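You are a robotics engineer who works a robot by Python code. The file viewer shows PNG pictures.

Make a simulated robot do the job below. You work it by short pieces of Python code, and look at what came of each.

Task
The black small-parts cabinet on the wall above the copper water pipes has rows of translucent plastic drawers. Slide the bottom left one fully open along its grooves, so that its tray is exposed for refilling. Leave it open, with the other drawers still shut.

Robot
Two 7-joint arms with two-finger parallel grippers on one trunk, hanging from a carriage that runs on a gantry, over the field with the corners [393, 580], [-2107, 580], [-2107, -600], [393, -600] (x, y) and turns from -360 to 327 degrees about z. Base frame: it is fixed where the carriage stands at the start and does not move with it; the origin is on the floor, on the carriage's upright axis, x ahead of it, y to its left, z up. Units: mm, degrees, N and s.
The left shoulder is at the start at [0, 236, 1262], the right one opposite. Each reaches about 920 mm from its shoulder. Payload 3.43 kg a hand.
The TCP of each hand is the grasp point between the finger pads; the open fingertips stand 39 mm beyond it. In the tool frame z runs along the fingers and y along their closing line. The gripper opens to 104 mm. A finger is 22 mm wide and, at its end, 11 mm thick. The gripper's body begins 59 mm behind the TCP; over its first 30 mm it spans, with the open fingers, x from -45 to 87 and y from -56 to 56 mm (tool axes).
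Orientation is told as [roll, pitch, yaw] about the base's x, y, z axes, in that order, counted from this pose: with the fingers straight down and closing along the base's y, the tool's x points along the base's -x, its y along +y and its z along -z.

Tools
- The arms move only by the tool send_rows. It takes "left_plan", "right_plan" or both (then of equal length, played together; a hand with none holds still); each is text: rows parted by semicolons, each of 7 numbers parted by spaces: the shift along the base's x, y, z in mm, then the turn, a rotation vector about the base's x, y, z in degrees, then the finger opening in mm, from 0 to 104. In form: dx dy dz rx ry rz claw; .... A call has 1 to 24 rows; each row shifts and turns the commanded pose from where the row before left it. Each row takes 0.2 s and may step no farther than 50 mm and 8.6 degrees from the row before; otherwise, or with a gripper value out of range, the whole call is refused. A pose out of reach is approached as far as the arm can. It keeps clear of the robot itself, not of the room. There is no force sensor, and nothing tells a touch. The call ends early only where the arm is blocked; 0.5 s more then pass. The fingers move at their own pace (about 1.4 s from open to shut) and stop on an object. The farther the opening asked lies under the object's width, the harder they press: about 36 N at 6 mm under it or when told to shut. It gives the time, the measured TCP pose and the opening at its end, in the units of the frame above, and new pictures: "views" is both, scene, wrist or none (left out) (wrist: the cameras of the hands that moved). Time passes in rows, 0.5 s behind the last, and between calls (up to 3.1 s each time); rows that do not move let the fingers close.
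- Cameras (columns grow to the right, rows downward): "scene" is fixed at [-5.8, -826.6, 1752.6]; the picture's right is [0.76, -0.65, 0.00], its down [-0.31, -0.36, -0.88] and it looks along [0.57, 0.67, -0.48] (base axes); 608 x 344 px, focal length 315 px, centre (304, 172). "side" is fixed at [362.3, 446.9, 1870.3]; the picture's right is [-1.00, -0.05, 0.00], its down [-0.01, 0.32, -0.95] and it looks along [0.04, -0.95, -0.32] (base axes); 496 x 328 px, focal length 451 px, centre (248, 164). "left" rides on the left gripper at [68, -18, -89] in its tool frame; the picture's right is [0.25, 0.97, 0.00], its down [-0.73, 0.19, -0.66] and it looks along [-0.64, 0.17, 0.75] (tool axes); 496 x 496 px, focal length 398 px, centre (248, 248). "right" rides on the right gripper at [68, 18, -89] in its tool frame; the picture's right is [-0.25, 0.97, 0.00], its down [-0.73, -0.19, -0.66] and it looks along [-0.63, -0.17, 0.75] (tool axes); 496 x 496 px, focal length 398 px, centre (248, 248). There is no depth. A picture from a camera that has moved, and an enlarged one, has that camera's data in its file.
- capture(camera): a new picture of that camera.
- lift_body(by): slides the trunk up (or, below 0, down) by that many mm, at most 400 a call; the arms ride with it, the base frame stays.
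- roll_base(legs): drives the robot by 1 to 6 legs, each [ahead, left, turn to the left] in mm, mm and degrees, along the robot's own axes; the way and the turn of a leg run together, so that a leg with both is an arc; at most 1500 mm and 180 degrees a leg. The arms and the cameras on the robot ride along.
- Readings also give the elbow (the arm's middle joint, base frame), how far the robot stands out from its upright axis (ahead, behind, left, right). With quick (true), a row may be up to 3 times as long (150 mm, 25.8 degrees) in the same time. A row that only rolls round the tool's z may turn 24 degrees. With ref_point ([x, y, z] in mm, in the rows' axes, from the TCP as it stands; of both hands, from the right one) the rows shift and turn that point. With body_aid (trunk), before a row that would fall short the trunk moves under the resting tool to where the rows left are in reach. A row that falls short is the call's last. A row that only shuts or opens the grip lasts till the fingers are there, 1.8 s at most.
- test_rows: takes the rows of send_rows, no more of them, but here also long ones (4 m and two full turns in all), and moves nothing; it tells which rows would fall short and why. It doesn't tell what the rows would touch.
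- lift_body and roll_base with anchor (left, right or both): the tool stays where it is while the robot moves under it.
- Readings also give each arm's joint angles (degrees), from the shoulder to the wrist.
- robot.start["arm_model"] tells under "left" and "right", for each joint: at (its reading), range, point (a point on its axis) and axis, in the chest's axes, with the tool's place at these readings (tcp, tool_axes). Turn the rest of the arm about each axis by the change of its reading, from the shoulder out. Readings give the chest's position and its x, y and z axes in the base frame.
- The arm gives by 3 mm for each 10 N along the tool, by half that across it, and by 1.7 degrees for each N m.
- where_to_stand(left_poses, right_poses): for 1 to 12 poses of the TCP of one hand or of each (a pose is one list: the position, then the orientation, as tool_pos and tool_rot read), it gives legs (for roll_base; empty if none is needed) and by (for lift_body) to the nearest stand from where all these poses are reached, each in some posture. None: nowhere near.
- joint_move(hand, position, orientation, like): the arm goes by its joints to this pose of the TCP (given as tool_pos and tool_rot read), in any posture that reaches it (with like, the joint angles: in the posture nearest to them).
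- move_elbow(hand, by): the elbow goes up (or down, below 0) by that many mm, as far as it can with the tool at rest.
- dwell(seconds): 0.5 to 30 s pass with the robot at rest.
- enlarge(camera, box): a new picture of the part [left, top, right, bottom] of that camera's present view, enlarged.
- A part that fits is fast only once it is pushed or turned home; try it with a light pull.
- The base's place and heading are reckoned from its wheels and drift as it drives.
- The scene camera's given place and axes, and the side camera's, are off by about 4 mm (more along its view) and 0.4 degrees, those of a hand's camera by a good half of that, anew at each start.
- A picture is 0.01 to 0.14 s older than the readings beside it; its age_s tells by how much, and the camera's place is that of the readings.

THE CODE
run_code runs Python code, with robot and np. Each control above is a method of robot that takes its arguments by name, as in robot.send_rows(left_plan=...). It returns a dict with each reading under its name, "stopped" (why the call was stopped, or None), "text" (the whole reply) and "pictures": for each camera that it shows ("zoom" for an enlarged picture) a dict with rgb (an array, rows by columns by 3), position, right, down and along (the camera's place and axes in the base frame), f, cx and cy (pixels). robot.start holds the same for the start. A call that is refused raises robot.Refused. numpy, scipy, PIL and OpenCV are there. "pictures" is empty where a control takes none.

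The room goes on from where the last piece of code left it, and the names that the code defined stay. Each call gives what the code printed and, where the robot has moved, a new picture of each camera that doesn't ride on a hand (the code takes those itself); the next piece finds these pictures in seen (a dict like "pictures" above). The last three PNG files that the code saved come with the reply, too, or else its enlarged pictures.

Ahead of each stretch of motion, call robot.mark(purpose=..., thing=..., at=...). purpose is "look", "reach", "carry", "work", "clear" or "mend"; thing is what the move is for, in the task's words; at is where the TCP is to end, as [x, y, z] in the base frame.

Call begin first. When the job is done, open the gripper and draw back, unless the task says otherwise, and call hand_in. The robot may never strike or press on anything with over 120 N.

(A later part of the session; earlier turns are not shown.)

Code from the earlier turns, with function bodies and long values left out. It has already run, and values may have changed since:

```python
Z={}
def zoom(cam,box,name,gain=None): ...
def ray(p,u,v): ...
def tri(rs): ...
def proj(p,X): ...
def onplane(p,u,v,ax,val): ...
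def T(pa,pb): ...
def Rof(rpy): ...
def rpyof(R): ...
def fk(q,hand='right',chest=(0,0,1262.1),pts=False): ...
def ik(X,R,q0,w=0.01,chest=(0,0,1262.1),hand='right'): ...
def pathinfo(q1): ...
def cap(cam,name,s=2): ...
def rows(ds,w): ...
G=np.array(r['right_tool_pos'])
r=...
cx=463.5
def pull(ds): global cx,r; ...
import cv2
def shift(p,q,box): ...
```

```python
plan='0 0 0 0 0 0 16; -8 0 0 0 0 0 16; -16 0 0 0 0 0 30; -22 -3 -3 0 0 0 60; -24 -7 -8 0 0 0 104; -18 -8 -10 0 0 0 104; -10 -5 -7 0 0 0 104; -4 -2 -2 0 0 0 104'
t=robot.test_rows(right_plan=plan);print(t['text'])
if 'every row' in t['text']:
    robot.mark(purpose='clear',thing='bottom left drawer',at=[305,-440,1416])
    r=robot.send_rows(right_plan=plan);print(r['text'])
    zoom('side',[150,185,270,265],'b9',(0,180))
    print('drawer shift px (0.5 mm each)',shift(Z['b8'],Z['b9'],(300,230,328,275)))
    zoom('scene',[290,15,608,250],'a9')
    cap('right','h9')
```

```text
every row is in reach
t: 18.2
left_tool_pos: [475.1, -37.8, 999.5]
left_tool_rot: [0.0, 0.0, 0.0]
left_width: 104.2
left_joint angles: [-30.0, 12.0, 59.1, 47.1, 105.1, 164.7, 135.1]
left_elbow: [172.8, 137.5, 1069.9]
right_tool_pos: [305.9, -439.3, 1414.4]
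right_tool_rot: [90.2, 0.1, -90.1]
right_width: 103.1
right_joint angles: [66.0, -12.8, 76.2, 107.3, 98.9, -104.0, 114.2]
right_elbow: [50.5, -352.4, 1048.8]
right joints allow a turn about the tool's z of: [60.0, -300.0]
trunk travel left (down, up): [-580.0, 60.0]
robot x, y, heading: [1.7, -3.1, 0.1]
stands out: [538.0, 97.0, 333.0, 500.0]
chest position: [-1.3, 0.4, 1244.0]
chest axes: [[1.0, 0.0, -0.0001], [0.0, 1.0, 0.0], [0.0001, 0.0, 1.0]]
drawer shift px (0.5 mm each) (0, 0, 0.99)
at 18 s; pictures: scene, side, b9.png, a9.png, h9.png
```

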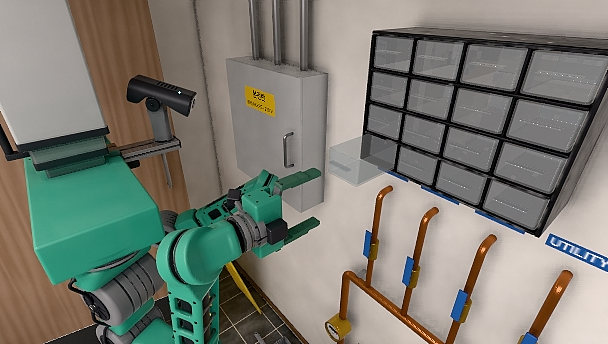

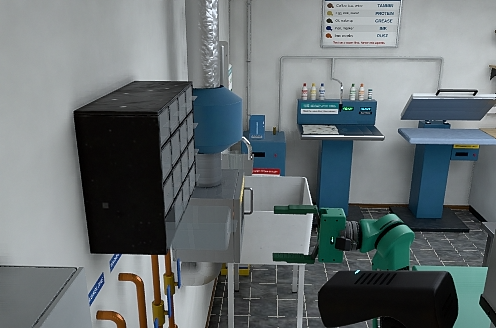

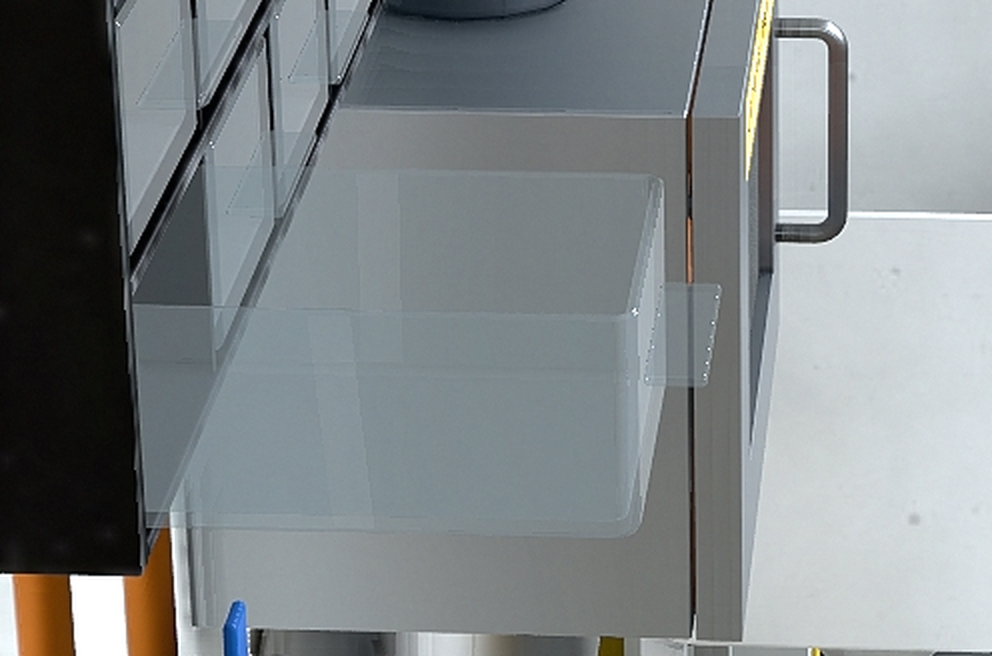

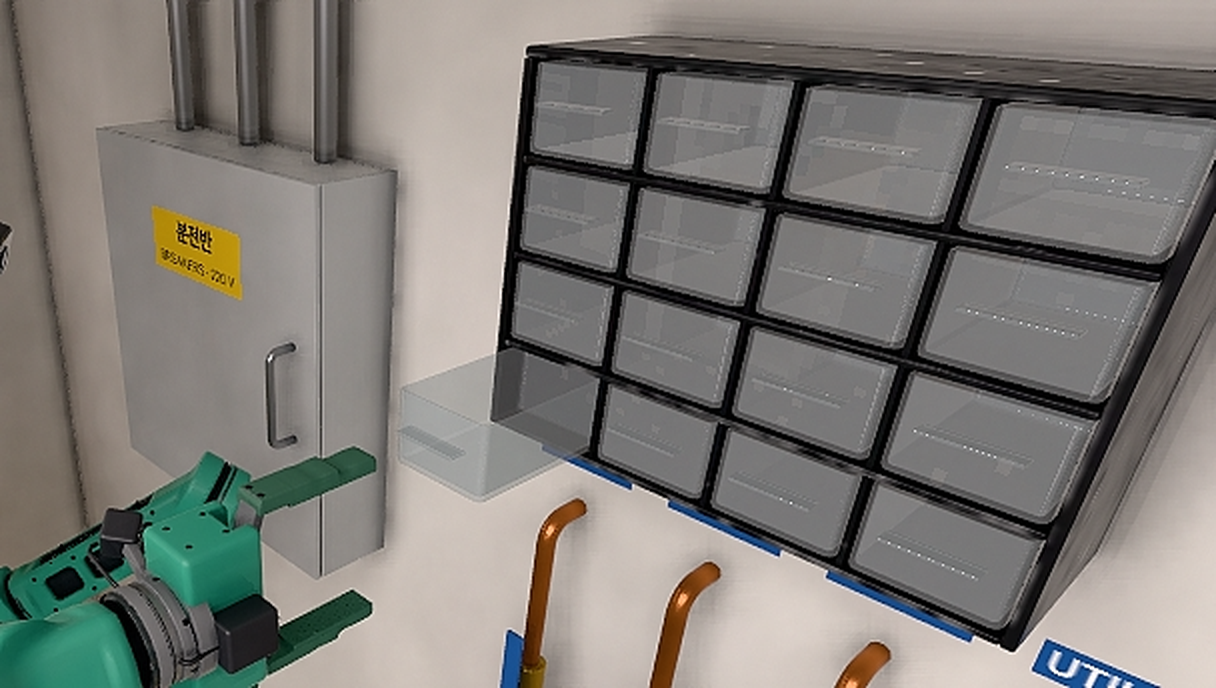

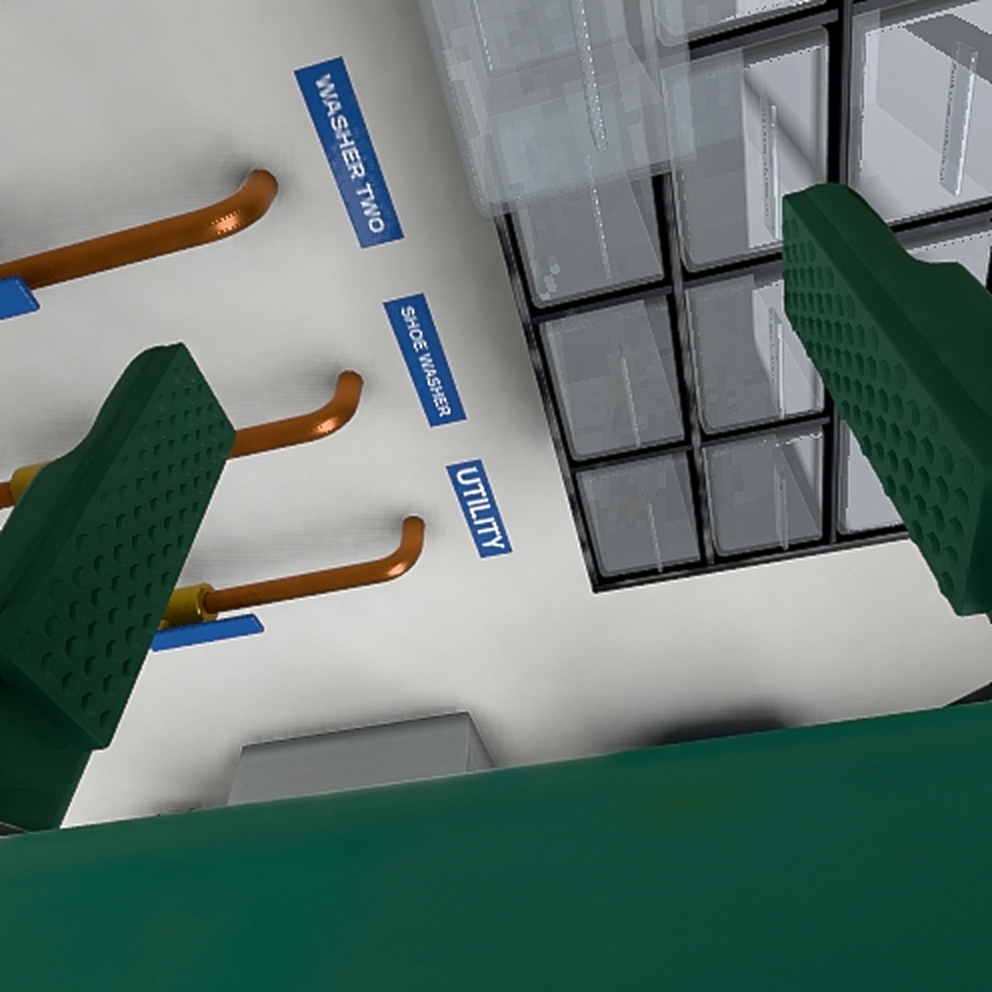

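Request:
hand_in()

```text
Handed in.
```

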